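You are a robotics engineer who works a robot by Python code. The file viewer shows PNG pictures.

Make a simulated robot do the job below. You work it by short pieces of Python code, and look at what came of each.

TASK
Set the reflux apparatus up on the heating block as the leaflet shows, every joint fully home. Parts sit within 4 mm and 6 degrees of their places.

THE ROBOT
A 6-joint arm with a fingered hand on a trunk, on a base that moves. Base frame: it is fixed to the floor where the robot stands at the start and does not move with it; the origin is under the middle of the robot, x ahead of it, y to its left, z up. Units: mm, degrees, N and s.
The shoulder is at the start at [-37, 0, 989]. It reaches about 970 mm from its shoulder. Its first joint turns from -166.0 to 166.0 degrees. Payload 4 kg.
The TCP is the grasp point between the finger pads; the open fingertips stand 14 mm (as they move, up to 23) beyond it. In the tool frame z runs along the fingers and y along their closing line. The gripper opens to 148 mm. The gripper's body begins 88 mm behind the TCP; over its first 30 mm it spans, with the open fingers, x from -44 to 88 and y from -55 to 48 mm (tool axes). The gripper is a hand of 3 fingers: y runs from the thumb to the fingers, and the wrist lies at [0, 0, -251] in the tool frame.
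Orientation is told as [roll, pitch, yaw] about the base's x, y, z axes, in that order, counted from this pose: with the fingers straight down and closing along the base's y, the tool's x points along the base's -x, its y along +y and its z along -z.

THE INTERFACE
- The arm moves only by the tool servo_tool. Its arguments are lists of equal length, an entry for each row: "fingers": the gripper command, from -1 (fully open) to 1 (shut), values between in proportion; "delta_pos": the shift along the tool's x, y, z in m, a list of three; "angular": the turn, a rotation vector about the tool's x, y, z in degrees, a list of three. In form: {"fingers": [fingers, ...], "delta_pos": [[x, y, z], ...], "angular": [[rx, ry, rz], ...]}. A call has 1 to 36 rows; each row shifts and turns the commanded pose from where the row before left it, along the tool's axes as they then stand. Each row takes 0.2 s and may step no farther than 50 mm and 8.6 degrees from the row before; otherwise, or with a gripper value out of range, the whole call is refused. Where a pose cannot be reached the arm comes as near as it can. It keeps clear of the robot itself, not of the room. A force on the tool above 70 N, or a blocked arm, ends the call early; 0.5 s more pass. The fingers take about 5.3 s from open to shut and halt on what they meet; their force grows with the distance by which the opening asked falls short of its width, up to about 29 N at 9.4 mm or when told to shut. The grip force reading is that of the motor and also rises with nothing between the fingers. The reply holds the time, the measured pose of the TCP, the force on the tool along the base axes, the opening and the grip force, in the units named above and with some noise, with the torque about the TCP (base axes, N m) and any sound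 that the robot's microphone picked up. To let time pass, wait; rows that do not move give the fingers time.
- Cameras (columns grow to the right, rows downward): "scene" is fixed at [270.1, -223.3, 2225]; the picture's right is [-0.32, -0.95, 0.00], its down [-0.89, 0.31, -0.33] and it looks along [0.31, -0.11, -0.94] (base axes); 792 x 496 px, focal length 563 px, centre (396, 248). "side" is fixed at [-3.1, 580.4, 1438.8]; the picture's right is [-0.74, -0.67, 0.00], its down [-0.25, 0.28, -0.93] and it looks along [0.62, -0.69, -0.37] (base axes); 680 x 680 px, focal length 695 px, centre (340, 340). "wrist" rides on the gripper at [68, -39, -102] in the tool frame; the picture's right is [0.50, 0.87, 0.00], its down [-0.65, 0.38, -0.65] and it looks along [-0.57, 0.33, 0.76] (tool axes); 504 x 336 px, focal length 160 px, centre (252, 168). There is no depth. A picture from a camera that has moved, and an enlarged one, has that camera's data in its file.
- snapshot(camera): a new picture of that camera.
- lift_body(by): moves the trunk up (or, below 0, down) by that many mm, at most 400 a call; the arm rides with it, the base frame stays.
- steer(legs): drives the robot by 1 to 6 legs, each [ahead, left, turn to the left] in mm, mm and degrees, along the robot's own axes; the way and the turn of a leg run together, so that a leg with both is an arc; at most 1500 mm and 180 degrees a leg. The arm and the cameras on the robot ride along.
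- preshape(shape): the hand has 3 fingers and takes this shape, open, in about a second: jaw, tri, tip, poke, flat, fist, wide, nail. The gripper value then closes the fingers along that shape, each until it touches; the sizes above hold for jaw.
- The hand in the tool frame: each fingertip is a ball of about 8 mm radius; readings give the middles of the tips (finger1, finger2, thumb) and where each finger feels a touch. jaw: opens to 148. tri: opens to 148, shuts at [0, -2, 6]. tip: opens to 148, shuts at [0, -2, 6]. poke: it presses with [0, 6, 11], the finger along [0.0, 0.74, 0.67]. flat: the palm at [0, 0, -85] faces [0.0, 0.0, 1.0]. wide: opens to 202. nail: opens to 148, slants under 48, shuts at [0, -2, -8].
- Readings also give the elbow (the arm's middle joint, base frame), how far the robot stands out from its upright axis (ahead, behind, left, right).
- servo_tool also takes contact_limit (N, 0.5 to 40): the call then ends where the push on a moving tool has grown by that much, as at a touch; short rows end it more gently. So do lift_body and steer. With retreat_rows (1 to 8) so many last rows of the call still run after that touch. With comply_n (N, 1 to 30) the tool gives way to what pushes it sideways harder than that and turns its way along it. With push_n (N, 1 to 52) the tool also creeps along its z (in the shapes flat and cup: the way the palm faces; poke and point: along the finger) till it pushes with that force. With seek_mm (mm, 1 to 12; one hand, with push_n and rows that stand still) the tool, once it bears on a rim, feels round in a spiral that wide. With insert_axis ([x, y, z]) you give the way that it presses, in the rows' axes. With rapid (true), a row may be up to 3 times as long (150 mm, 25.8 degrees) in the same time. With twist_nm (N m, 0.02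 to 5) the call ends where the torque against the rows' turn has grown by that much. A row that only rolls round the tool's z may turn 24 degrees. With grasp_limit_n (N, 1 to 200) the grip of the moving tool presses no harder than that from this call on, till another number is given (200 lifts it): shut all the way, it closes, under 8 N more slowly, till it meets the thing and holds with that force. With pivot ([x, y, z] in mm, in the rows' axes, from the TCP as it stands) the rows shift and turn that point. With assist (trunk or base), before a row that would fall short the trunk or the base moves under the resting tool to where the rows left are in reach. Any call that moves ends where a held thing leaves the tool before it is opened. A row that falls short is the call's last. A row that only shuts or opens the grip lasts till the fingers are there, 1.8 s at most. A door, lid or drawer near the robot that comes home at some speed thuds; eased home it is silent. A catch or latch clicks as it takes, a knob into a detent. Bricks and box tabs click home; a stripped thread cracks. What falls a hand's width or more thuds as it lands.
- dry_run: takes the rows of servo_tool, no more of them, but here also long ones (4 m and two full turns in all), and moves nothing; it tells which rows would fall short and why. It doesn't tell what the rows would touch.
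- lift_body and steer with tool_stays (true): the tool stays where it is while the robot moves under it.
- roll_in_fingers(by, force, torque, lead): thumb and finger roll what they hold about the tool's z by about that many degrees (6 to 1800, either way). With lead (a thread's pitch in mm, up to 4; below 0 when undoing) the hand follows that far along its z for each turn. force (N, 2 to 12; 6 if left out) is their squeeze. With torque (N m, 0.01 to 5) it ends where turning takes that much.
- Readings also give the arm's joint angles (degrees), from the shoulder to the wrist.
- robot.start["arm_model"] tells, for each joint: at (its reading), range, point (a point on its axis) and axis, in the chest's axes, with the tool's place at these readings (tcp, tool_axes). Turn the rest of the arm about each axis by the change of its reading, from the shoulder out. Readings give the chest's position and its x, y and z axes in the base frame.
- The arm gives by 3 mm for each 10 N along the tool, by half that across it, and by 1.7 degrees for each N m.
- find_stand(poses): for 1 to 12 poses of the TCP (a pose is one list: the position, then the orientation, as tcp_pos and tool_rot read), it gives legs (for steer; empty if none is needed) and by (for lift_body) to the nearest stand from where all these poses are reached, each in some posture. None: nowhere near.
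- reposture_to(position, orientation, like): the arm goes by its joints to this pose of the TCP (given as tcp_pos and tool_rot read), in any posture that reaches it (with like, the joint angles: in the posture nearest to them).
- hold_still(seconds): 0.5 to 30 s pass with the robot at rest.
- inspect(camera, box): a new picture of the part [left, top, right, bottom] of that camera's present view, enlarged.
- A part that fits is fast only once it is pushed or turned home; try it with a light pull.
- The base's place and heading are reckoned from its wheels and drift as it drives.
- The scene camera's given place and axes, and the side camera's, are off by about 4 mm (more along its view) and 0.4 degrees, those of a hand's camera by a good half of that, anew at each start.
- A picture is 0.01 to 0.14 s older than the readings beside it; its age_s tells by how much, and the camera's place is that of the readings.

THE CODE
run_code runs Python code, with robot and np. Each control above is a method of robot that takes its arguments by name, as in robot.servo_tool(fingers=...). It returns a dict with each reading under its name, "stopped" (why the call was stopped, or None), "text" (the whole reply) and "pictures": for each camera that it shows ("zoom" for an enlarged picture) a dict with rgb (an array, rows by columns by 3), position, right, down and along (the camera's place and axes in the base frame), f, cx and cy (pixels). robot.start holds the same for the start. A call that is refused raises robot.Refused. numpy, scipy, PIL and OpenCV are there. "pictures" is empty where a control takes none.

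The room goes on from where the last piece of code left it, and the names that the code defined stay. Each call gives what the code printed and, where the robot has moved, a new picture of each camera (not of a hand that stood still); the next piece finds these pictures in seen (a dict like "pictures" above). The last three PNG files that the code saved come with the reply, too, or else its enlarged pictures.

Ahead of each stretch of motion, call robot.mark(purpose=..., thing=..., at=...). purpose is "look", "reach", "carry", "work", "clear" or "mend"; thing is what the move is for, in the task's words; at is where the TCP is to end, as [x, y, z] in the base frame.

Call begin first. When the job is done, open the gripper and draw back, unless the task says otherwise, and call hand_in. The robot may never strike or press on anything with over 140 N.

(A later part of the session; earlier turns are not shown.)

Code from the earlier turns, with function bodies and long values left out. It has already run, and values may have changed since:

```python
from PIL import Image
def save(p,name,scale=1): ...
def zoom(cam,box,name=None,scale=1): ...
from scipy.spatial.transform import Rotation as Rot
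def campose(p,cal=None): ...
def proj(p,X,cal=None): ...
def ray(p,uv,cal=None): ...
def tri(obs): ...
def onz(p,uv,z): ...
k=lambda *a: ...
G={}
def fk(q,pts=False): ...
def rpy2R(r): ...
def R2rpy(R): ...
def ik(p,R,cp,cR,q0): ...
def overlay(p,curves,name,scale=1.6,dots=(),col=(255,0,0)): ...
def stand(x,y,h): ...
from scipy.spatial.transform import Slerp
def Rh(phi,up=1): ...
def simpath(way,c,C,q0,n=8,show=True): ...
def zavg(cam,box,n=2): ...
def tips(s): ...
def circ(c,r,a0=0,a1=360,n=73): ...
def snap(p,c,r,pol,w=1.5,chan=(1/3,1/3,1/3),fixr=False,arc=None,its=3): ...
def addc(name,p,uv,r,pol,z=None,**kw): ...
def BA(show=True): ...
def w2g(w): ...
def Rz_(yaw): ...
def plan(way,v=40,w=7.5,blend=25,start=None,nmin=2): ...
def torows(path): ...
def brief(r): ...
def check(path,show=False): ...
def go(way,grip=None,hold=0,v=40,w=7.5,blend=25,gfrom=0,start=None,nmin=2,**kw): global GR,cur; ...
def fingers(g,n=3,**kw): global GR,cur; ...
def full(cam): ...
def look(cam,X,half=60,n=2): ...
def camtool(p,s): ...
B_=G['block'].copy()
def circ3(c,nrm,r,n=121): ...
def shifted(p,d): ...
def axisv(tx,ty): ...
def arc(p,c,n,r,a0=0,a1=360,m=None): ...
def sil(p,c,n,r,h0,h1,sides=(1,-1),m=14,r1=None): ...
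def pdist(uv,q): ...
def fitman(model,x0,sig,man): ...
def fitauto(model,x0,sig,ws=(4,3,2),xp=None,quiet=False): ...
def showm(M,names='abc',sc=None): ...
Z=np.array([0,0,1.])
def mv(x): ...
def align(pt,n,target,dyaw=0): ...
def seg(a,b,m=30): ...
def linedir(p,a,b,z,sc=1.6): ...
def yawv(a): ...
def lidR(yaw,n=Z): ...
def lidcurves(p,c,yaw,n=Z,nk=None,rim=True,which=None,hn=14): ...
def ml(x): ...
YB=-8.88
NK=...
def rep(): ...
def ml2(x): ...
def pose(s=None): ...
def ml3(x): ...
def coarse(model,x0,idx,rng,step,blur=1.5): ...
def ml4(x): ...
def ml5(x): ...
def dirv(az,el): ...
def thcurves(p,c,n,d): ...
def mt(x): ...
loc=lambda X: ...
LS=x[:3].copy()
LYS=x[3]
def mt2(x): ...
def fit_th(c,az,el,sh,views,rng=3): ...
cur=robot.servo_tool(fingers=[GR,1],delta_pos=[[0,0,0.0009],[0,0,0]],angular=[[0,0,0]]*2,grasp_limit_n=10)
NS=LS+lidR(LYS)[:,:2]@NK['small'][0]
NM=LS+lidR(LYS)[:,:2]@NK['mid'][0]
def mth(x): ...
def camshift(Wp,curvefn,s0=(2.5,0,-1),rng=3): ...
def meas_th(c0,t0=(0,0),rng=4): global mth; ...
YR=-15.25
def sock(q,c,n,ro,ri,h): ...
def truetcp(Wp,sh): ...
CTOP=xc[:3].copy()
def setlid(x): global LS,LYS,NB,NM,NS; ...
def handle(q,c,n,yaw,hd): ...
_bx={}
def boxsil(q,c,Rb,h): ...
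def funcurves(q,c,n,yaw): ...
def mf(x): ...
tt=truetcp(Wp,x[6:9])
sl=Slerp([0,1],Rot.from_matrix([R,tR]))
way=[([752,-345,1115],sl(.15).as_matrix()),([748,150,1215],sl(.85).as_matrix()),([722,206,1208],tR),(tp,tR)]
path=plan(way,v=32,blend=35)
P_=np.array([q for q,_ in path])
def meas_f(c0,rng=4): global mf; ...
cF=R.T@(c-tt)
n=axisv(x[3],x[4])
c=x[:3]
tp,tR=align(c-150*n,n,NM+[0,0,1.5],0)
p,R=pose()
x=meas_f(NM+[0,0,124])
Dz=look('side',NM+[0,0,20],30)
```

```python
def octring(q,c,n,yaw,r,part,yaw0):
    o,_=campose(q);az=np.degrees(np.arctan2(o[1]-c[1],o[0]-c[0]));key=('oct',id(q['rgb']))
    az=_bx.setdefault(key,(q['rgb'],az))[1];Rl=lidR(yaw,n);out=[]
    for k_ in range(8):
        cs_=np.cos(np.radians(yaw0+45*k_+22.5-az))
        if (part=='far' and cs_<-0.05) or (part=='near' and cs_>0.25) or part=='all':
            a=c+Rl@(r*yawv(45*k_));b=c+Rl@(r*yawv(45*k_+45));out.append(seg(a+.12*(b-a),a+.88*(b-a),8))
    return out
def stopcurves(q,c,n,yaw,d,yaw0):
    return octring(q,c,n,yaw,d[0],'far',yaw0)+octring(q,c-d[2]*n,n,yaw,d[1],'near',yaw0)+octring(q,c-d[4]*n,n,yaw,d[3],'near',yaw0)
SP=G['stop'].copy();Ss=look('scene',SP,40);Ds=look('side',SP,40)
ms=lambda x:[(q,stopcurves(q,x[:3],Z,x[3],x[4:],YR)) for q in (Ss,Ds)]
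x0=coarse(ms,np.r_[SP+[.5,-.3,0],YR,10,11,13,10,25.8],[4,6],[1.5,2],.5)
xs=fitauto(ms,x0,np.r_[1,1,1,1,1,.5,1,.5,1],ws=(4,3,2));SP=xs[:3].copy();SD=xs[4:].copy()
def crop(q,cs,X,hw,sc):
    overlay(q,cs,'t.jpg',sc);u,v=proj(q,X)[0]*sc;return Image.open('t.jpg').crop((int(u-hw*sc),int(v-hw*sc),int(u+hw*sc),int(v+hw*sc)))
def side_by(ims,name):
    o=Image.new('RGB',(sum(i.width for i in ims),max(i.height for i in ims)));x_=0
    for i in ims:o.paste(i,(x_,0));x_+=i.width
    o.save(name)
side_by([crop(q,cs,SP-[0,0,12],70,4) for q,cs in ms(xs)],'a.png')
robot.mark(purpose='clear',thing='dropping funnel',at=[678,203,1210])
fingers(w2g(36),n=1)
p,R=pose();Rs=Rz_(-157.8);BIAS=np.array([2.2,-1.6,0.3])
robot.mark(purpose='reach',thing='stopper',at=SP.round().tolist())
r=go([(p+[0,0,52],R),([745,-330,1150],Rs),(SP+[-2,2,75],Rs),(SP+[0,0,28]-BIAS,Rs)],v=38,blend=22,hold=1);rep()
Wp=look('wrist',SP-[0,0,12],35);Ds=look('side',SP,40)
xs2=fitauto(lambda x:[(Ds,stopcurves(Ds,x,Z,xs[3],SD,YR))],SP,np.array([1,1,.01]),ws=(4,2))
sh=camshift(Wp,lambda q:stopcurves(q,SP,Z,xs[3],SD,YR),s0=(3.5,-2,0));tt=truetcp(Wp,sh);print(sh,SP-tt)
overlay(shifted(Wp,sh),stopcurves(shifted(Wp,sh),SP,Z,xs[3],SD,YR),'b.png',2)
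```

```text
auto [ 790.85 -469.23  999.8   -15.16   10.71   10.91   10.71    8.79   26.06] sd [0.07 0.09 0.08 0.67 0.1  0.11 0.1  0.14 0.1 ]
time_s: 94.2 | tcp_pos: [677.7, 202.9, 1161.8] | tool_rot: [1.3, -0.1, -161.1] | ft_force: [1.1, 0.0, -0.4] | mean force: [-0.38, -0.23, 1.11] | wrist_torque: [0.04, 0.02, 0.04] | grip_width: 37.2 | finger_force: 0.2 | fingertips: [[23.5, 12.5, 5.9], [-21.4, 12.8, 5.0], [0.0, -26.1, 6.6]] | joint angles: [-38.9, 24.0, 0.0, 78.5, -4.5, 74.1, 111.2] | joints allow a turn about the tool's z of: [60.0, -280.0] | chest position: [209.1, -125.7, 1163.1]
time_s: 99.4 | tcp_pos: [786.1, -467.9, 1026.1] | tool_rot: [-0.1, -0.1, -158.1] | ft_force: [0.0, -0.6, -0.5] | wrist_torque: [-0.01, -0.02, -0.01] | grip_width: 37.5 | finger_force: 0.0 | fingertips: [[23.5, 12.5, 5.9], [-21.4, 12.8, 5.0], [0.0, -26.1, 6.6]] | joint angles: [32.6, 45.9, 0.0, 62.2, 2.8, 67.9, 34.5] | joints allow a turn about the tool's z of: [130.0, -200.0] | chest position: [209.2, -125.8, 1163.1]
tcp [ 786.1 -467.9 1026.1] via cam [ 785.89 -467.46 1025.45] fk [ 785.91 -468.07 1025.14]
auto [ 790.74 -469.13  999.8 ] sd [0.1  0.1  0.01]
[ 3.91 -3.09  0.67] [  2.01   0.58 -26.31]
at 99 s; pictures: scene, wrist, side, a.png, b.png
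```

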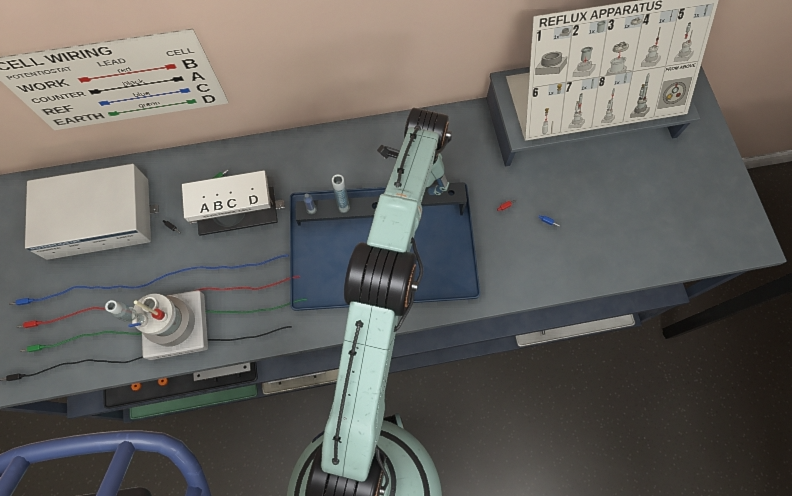

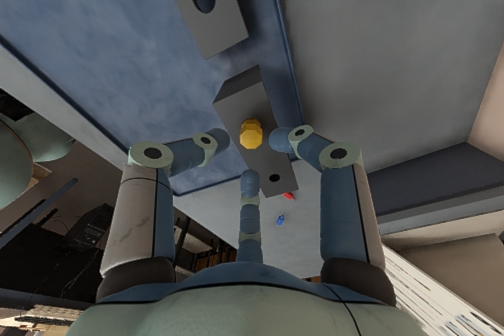

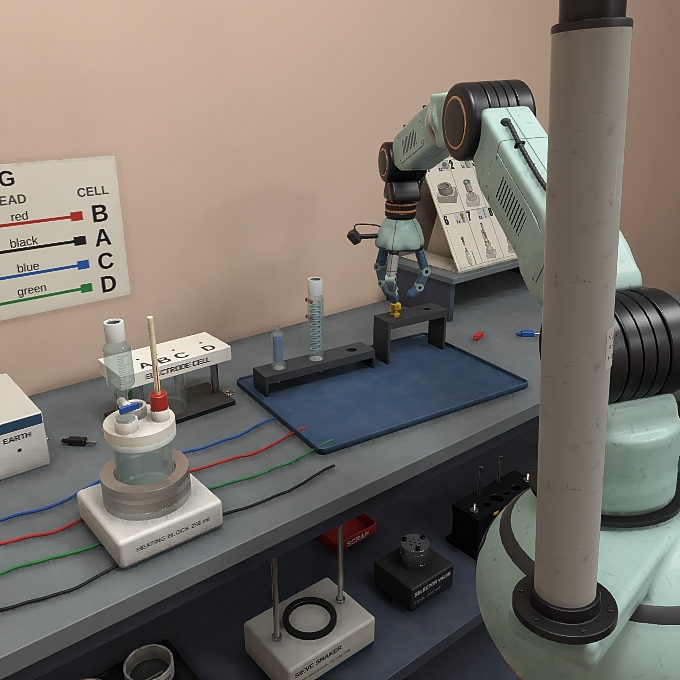

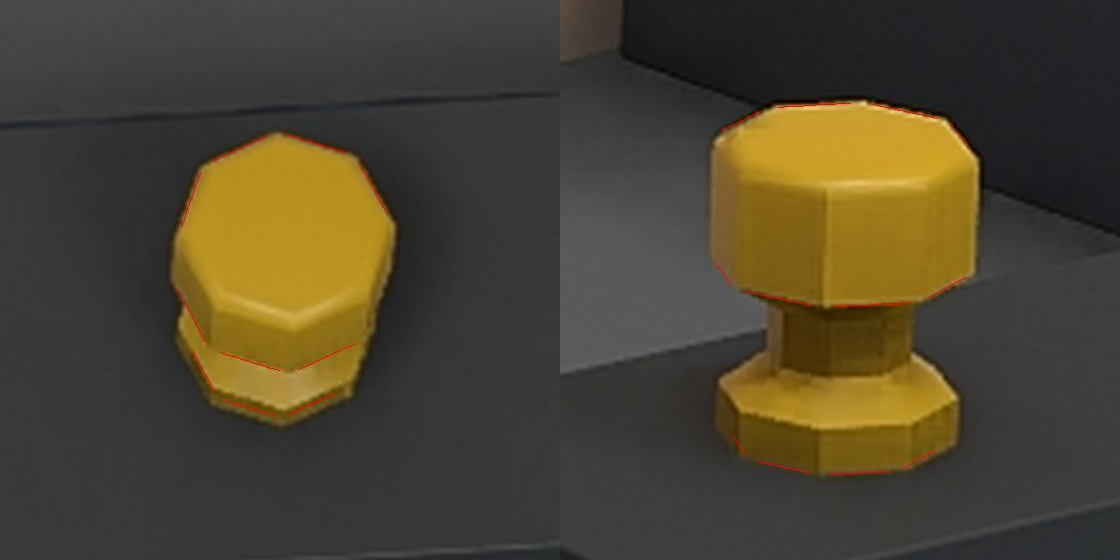

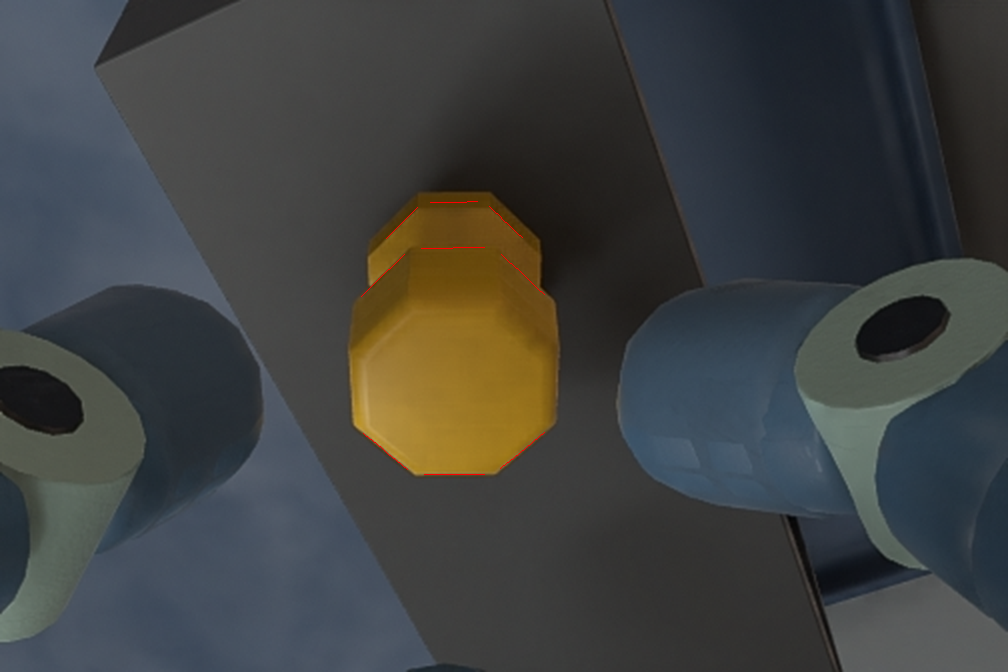

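```python
SD[3:]=[10,25.7]
def meas_stack():
    global FS,FN
    Sq=look('scene',NM+[0,0,60],80);Dq=look('side',NM+[0,0,55],90)
    x=fitauto(lambda x:[(q,lidcurves(q,x[:3],x[3],which=('big',))+sil(q,x[:3]+lidR(x[3])[:,:2]@NK['small'][0],Z,11.15,-13,-1)+sil(q,x[:3]+lidR(x[3])[:,:2]@NK['mid'][0],Z,13.7,-13,-1)) for q in (Sq,Dq)],np.r_[LS,LYS],np.r_[1,1,.3,2],ws=(4,3,2));setlid(x)
    m=lambda x:[(q,sock(q,x[:3],axisv(x[3],x[4]),10.95,7.28,22)+funcurves(q,x[:3],axisv(x[3],x[4]),x[5])[3:]) for q in (Sq,Dq)]
    x=fitauto(m,coarse(m,np.r_[NM+[0,0,124],0,0,YB],[0,1],2,.5),np.r_[2,2,1,1,1,3],ws=(5,3,2));FS=x[:3].copy();FN=axisv(x[3],x[4]);print('funnel top',FS-NM,'foot',FS-124*FN-NM)
meas_stack()
p,R=pose()
r=go([(p+[1.7,0.2,-26.2],Rs)],v=12,start=(p,R),grip=w2g(31))
Wp=look('wrist',SP-[0,0,12],35);Ds=look('side',SP,40)
xs2=fitauto(lambda x:[(Ds,stopcurves(Ds,x,Z,xs[3],SD,YR))],SP,np.array([1,1,.01]),ws=(4,2))
sh=camshift(Wp,lambda q:stopcurves(q,SP,Z,xs[3],SD,YR),s0=(3.5,-2,0));tt=truetcp(Wp,sh);print(sh,SP-tt)
overlay(shifted(Wp,sh),stopcurves(shifted(Wp,sh),SP,Z,xs[3],SD,YR),'b.png',1.6)
overlay(Ds,[circ(SP-[0,0,5.8],23)],'a.png',1.4,dots=tt+np.array(cur['fingertips'])@rpy2R(cur['tool_rot']).T)
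```

```text
auto [ 692.02  177.7  1045.38   -8.4 ] sd [0.04 0.03 0.05 0.13]
auto [ 681.59  201.45 1169.51   -0.18    0.19   -8.86] sd [0.03 0.02 0.02 0.03 0.04 0.24]
funnel top [ -0.22   0.46 124.13] foot [0.17 0.05 0.13]
time_s: 100.7 | tcp_pos: [788.8, -467.0, 1000.6] | tool_rot: [0.0, -0.1, -158.1] | ft_force: [-0.4, -0.3, -0.5] | wrist_torque: [0.0, -0.01, -0.05] | grip_width: 32.2 | finger_force: 0.1 | fingertips: [[20.5, 12.2, 6.1], [-20.0, 11.4, 5.8], [-0.1, -23.8, 6.5]] | joint angles: [32.4, 47.5, 0.0, 63.3, 2.9, 65.1, 34.6] | joints allow a turn about the tool's z of: [130.0, -200.0] | chest position: [209.1, -125.8, 1163.1]
auto [ 790.25 -469.28  999.8 ] sd [0.08 0.09 0.01]
[ 2.85 -2.91 -0.03] [ 0.3   0.47 -0.49]
at 101 s; pictures: scene, wrist, side, b.png, a.png
```

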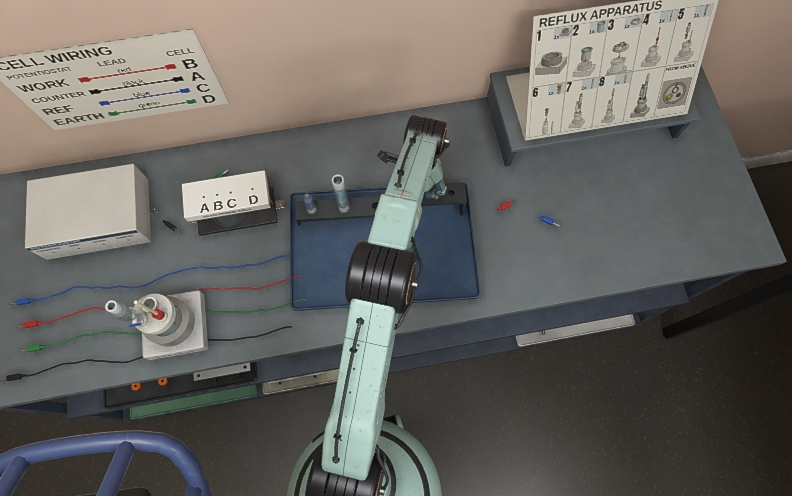

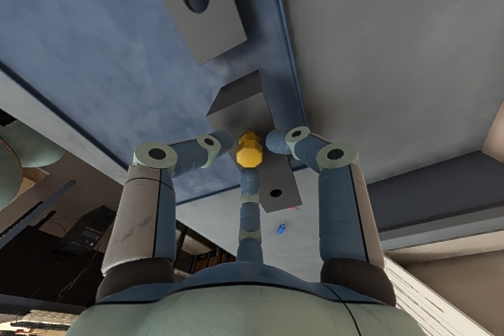

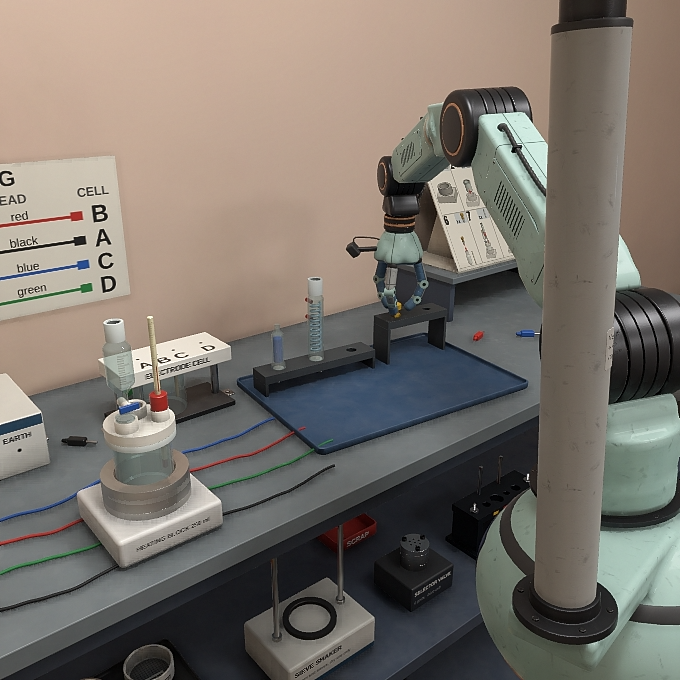

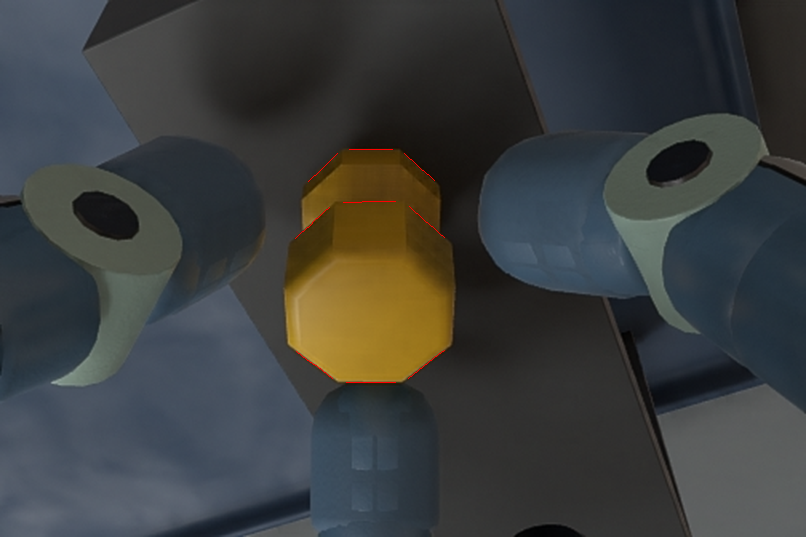

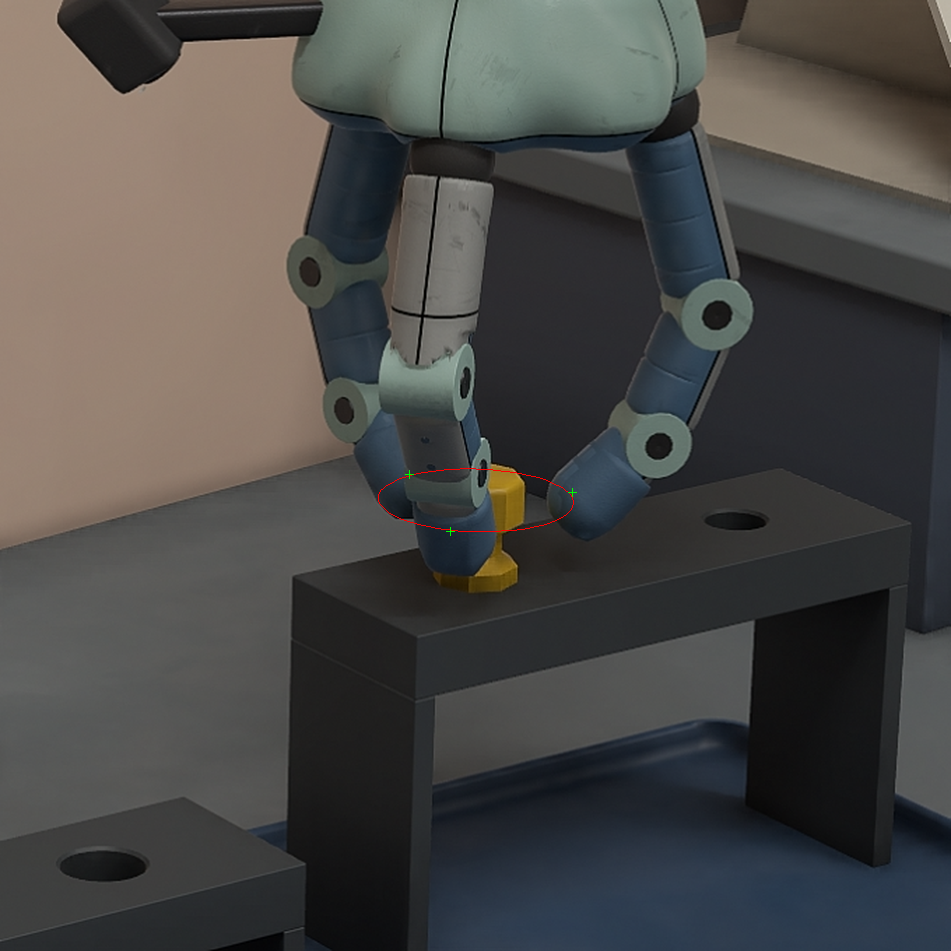

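```python
r=fingers(1,n=1,grasp_limit_n=10)
Wp=look('wrist',SP-[0,0,12],35);Ws=shifted(Wp,sh)
x=fitauto(lambda x:[(Ws,stopcurves(Ws,x[:3],Z,x[3],SD,YR))],np.r_[SP,xs[3]],np.r_[2,2,.3,4],ws=(8,5,3,2))
overlay(Ws,stopcurves(Ws,x[:3],Z,x[3],SD,YR),'c.png',1.3)
ok=cur['finger_force']>6 and 12<cur['grip_width']<22 and cur['text'].split('touch:')[1].split('\n')[0].count('[')==4 and np.linalg.norm(x[:3]-SP)<3
print(ok)
if ok:
    p,R=pose();cS=R.T@(x[:3]-tt)
    robot.mark(purpose='carry',thing='stopper',at=(FS+[0,0,26]).round().tolist())
    tp,tR=align(x[:3]-47.8*Z,Z,FS+[0,-1,7],YB-x[3]);sl=Slerp([0,1],Rot.from_matrix([R,tR]))
    r=go([(p+[0,0,27],R)],v=6,start=(p,R),contact_limit=6)
    assert not cur['stopped']
    r=go([(p+[0,0,45],R),([745,-330,1150],sl(.3).as_matrix()),(tp+[4,-15,22],tR),(tp,tR)],v=36,blend=25,hold=1);rep()
    Dp=look('side',FS+[0,0,20],55);Wp=look('wrist',FS+[0,0,20],40);save(Dp,'a.png',1.5);save(Wp,'b.png',2.2)
```

```text
time_s: 102.2 | tcp_pos: [788.9, -466.7, 1000.3] | tool_rot: [0.0, -0.2, -157.6] | ft_force: [-0.8, -0.4, 0.1] | mean force: [0.06, 0.0, 0.35] | wrist_torque: [0.03, -0.01, 0.0] | grip_width: 18.0 | finger_force: 7.0 | fingertips: [[14.8, 9.0, 5.8], [-13.6, 7.0, 6.4], [-0.3, -17.0, 5.2]] | touch: [[10.0, 5.8, 6.0], [-8.4, 5.2, 5.4], [1.1, -11.1, 6.1]] | joint angles: [32.3, 47.5, 0.0, 63.4, 2.9, 65.0, 34.1] | joints allow a turn about the tool's z of: [130.0, -200.0] | chest position: [209.1, -125.7, 1163.1]
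auto [ 790.49 -469.8   998.89  -16.43] sd [0.06 0.08 0.13 0.55]
True
time_s: 104.0 | tcp_pos: [787.8, -467.2, 1027.4] | tool_rot: [0.0, -0.1, -157.6] | ft_force: [0.2, -0.3, 0.6] | wrist_torque: [-0.01, 0.03, -0.01] | grip_width: 17.7 | finger_force: 6.5 | fingertips: [[15.2, 7.7, 5.9], [-13.6, 7.0, 6.4], [-0.2, -16.5, 5.5]] | touch: [[9.5, 5.8, 5.9], [-7.6, 4.6, 6.0], [0.7, -11.4, 5.7]] | joint angles: [32.4, 46.0, 0.0, 61.8, 2.8, 68.1, 34.2] | joints allow a turn about the tool's z of: [130.0, -200.0] | chest position: [209.1, -125.7, 1163.1]
time_s: 109.2 | tcp_pos: [679.6, 203.5, 1225.7] | tool_rot: [0.1, 0.3, -150.2] | ft_force: [0.7, -0.2, -0.2] | wrist_torque: [0.0, -0.03, -0.02] | grip_width: 17.1 | finger_force: 7.1 | fingertips: [[15.2, 7.7, 5.9], [-13.6, 7.0, 6.4], [-0.2, -16.5, 5.5]] | touch: [[10.0, 5.0, 7.1], [-7.5, 4.3, 5.2], [1.0, -11.1, 5.9]] | joint angles: [-38.7, 22.5, 0.0, 70.3, -3.2, 83.1, 99.2] | joints allow a turn about the tool's z of: [70.0, -270.0] | chest position: [209.0, -125.8, 1163.1]
tcp [ 679.6  203.5 1225.7] via cam [ 679.36  202.02 1226.22] fk [ 678.82  203.13 1225.76]
at 109 s; pictures: scene, wrist, side, c.png, a.png, b.png
```

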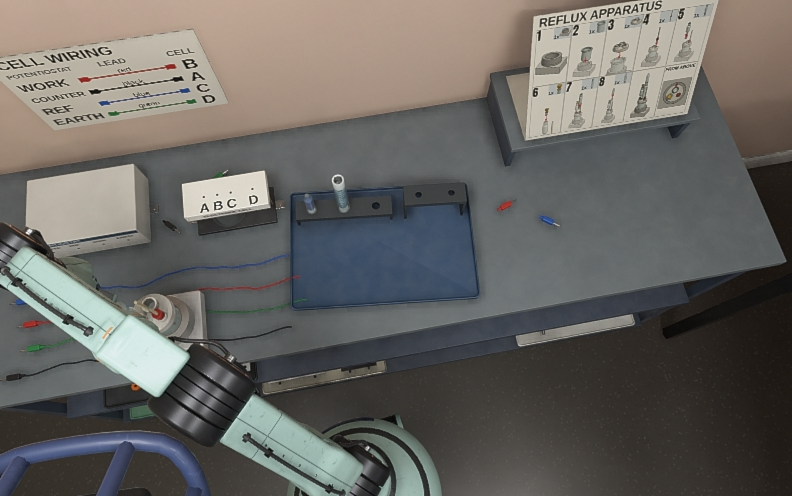

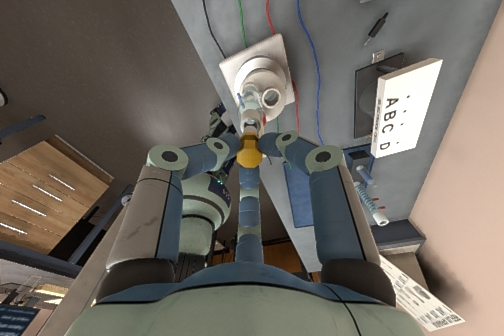

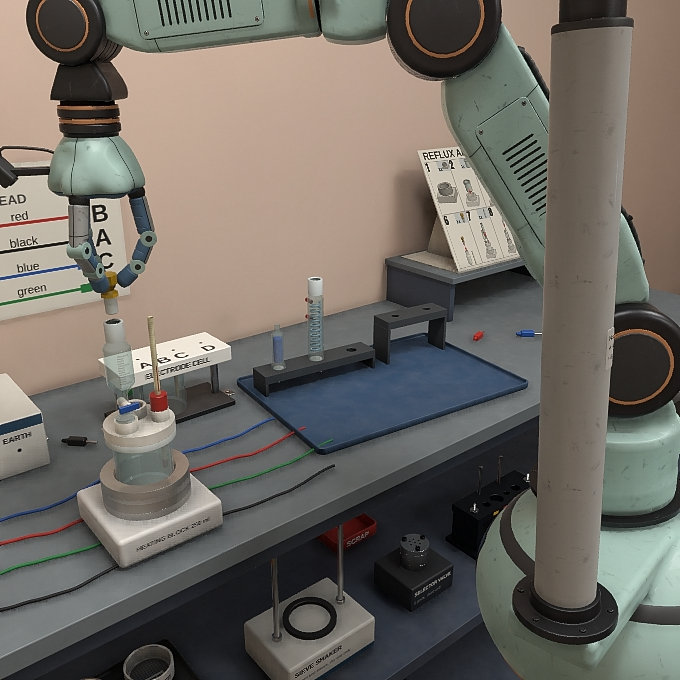

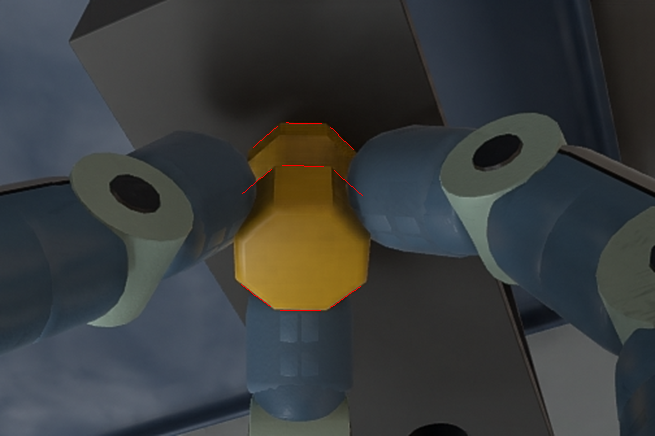

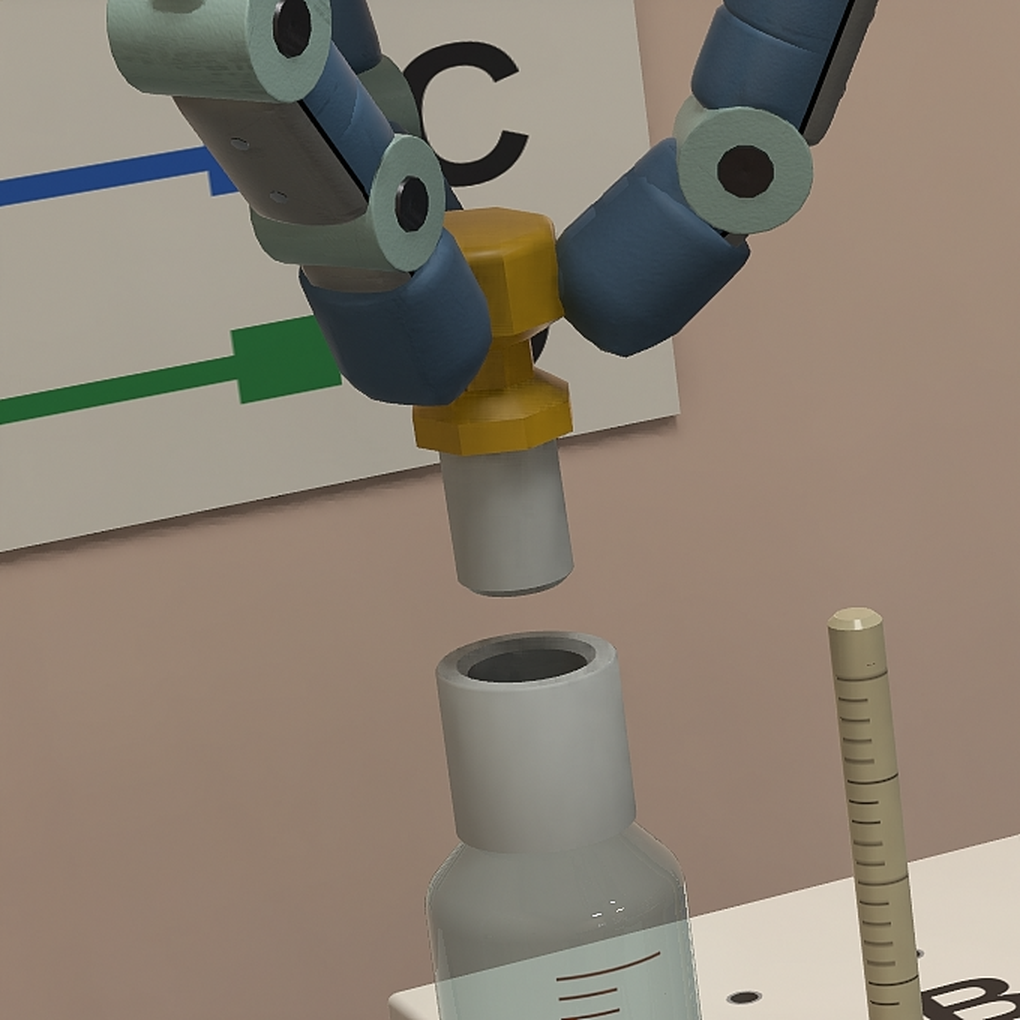

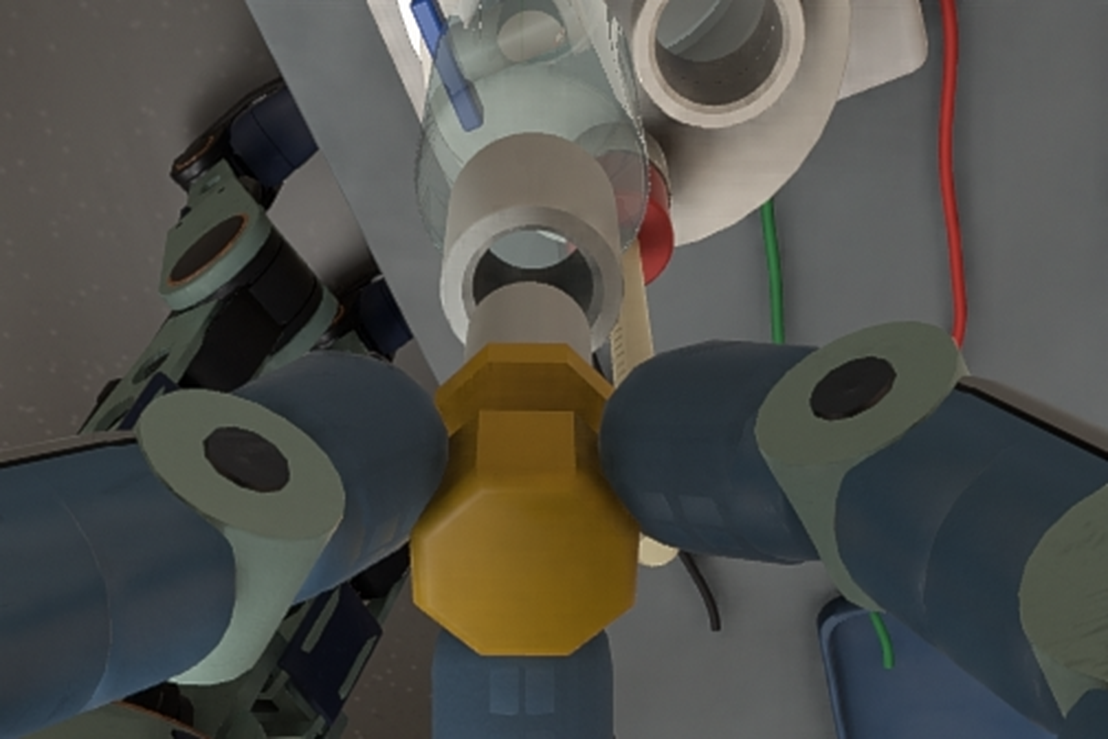

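```python
fc=lambda q:[arc(q,FS,FN,10.95,-100,100),arc(q,FS-22*FN,FN,10.95,-80,80),arc(q,FS-1.2*FN,FN,7.28,-80,80)]+sil(q,FS,FN,10.95,-21,-1)
sh=camshift(Wp,lambda q:fc(q)+lidcurves(q,LS,LYS,which=('big',),rim=False),s0=(3,-1,0))
def stc(q,c,n,yaw,L): return stopcurves(q,c,n,yaw,SD,YB)+sil(q,c,n,7.0,-L+.5,-28)+[arc(q,c-L*n,n,7.0,-80,80)]
def mst(x):
    n=axisv(x[3],x[4]);Ws=shifted(Wp,x[6:9]);return [(Dp,stc(Dp,x[:3],n,x[5],x[9])+fc(Dp)),(Ws,stc(Ws,x[:3],n,x[5],x[9])+fc(Ws)+lidcurves(Ws,LS,LYS,which=('big',),rim=False))]
top=truetcp(Wp,sh)+rpy2R(cur['tool_rot'])@cS
x0=coarse(mst,np.r_[top,0,0,YB,sh,44.5],[3,4,9],[2,2,2],.5)
x=fitauto(mst,x0,np.r_[2,2,2,2,2,3,1,1,1,2],ws=(5,4,3,2));n=axisv(x[3],x[4]);LSt=x[9]+1.3;print('tip',x[:3]-LSt*n-FS)
side_by([crop(Dp,mst(x)[0][1],FS+[0,0,18],230,1.5),crop(*mst(x)[1],FS+[0,0,25],140,2.4)],'a.png')
```

```text
auto [ 681.5   202.3  1225.83    0.33    1.08   -8.19    2.9    -0.29    0.33   44.96] sd [0.06 0.06 0.03 0.08 0.09 0.49 0.05 0.06 0.14 0.06]
tip [-0.35 -0.03 10.07]
at 109 s; pictures: a.png
```

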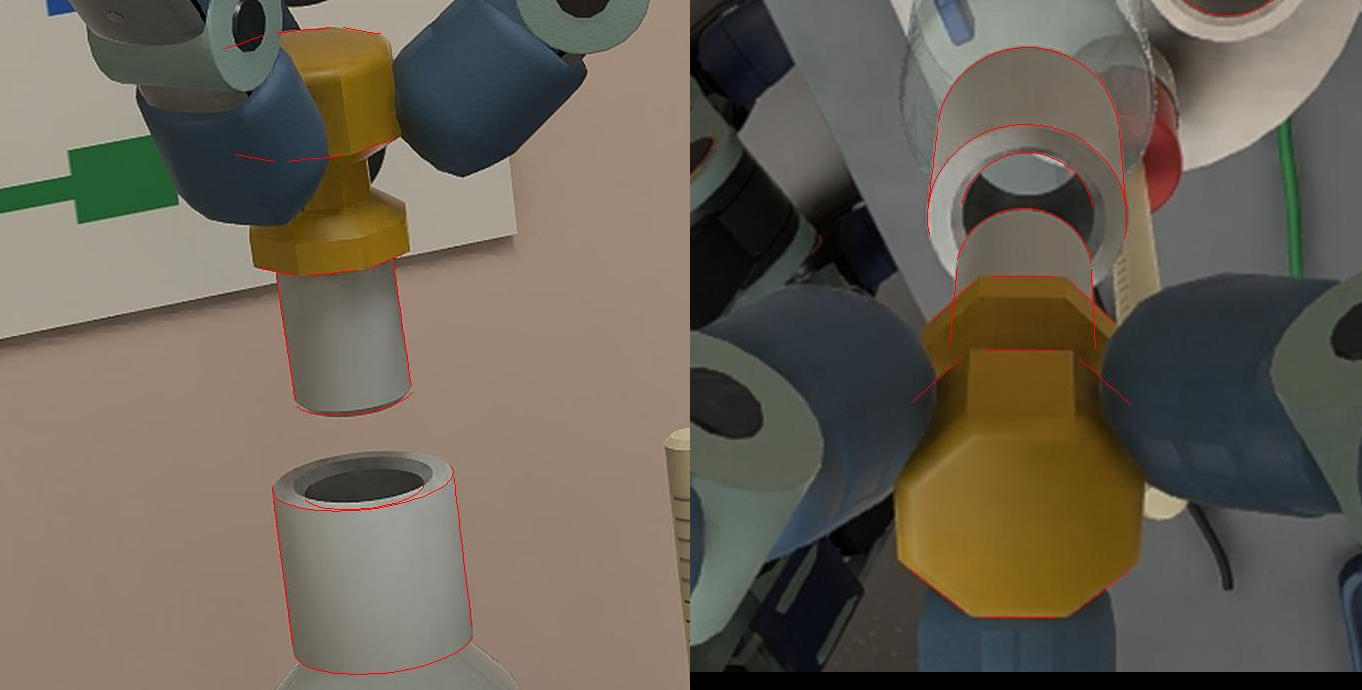

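```python
robot.mark(purpose='work',thing='stopper',at=[679,202,1195])
tp,tR=align(x[:3]-LSt*n,n,FS+[0,0,3],YB-x[5]);p,R=pose()
r=go([(tp,tR),(tp-[0,0,28],tR)],v=3.5,blend=1,contact_limit=5);print(pose()[0]-p)
Dp=look('side',FS+[0,0,10],55)
x2=fitauto(lambda x:[(Dp,stopcurves(Dp,x[:3],Z,x[3],SD,YB))],np.r_[FS+[0,0,25.7],YB],np.r_[.3,.3,2,3],ws=(6,3,2));print(x2[:3]-FS)
overlay(Dp,fc(Dp),'a.png',1.5)
```

```text
time_s: 112.5 | tcp_pos: [678.9, 201.7, 1194.5] | tool_rot: [-0.5, 1.0, -150.8] | ft_force: [-0.9, 0.2, 0.4] | wrist_torque: [0.0, -0.04, -0.01] | grip_width: 18.0 | finger_force: 10.1 | fingertips: [[15.2, 7.7, 5.9], [-12.8, 6.9, 5.0], [-0.4, -17.3, 5.1]] | touch: [[10.1, 5.4, 6.3], [-8.4, 5.9, 5.4], [0.3, -10.9, 6.1]] | joint angles: [-38.2, 22.1, 0.0, 76.0, -2.8, 77.0, 99.4] | joints allow a turn about the tool's z of: [70.0, -270.0] | chest position: [209.0, -125.8, 1163.1] | stopped in row 13: the force on the tool changed by as much as was asked; the commanded pose now lies on the row's line, as far along as the tool got
[  0.14  -1.3  -31.29]
auto [ 681.47  201.68 1195.09   -8.37] sd [0.27 0.19 0.11 1.61]
[-0.12  0.23 25.58]
at 112 s; pictures: scene, wrist, side, a.png
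```

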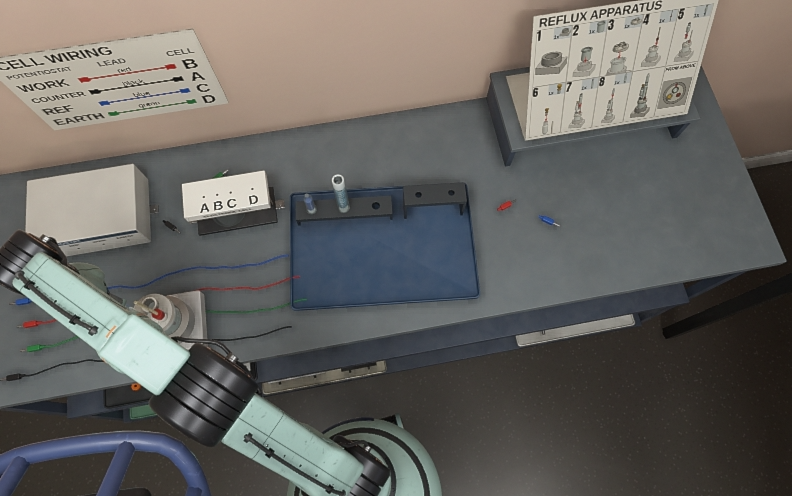

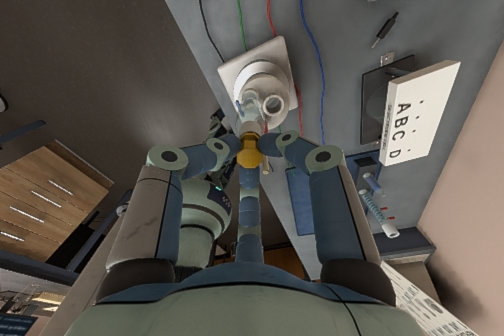

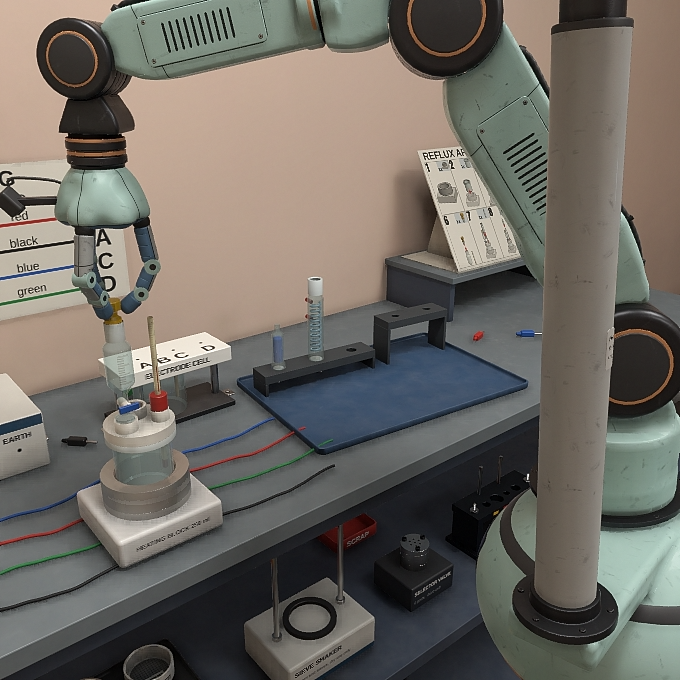

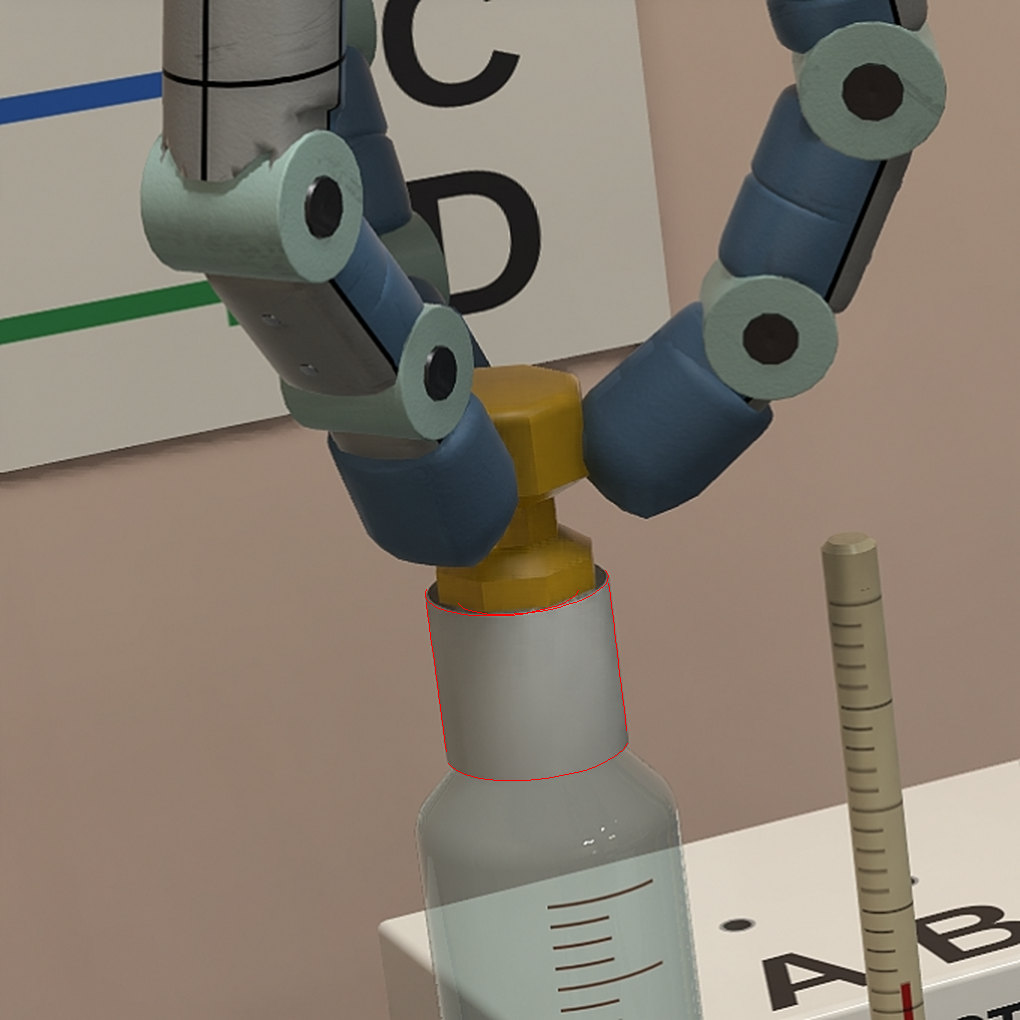

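```python
robot.mark(purpose='clear',thing='stopper',at=[679,202,1235])
fingers(w2g(40),n=1)
p,R=pose();Rc=Rz_(-191.4);BIAS=np.array([2.2,-1.8,0.3])
robot.mark(purpose='reach',thing='condenser',at=(CTOP-[0,0,5]).round().tolist())
r=go([(p+[0,0,42],R),(CTOP+[-6,14,85],Rc),(CTOP+[0,0,28]-BIAS,Rc)],v=38,blend=22,hold=1);rep()
Wp=look('wrist',CTOP-[0,0,35],50);Dp=look('side',CTOP-[0,0,70],60)
csk=lambda q,c,n:sock(q,c,n,13.45,9.79,28)+[arc(q,c,n,13.45,-70,70),arc(q,c-28.1*n,n,13.45,-70,70)]
sh=camshift(Wp,lambda q:csk(q,CTOP,Z),s0=(3.5,-2,0));tt=truetcp(Wp,sh);print(sh,CTOP-tt);Ws=shifted(Wp,sh)
overlay(Ws,csk(Ws,CTOP,Z),'a.png',2.2);overlay(Dp,csk(Dp,CTOP,Z)+sil(Dp,CTOP,Z,15,-156,-36),'b.png',1.5,dots=[CTOP+32*yawv(YR)-[0,0,h] for h in (48,82)])
```

```text
time_s: 113.5 | tcp_pos: [678.0, 202.5, 1194.3] | tool_rot: [-0.5, 0.9, -150.8] | ft_force: [1.0, -0.4, 0.2] | mean force: [-0.07, -0.01, 0.97] | wrist_torque: [0.01, -0.02, 0.03] | grip_width: 41.1 | finger_force: 0.1 | fingertips: [[23.8, 13.8, 5.9], [-24.0, 13.8, 4.9], [-0.6, -27.8, 6.9]] | joint angles: [-38.2, 22.2, 0.0, 76.0, -2.8, 77.0, 99.4] | joints allow a turn about the tool's z of: [70.0, -270.0] | chest position: [209.1, -125.7, 1163.1]
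time_s: 117.7 | tcp_pos: [837.0, -288.0, 1104.8] | tool_rot: [-0.5, -0.4, 168.7] | ft_force: [1.0, 0.7, 0.0] | wrist_torque: [-0.02, -0.02, 0.01] | grip_width: 41.3 | finger_force: 0.0 | fingertips: [[25.5, 14.0, 5.8], [-24.0, 13.8, 4.9], [-0.6, -27.8, 6.9]] | joint angles: [15.8, 37.2, 0.0, 63.8, 1.8, 74.6, 85.1] | joints allow a turn about the tool's z of: [80.0, -250.0] | chest position: [209.2, -125.8, 1163.1]
tcp [ 837.  -288.  1104.8] via cam [ 838.04 -289.2  1105.34] fk [ 837.53 -287.89 1105.62]
[ 2.72 -2.29 -0.37] [ -1.03   0.15 -24.46]
at 118 s; pictures: scene, wrist, side, a.png, b.png
```

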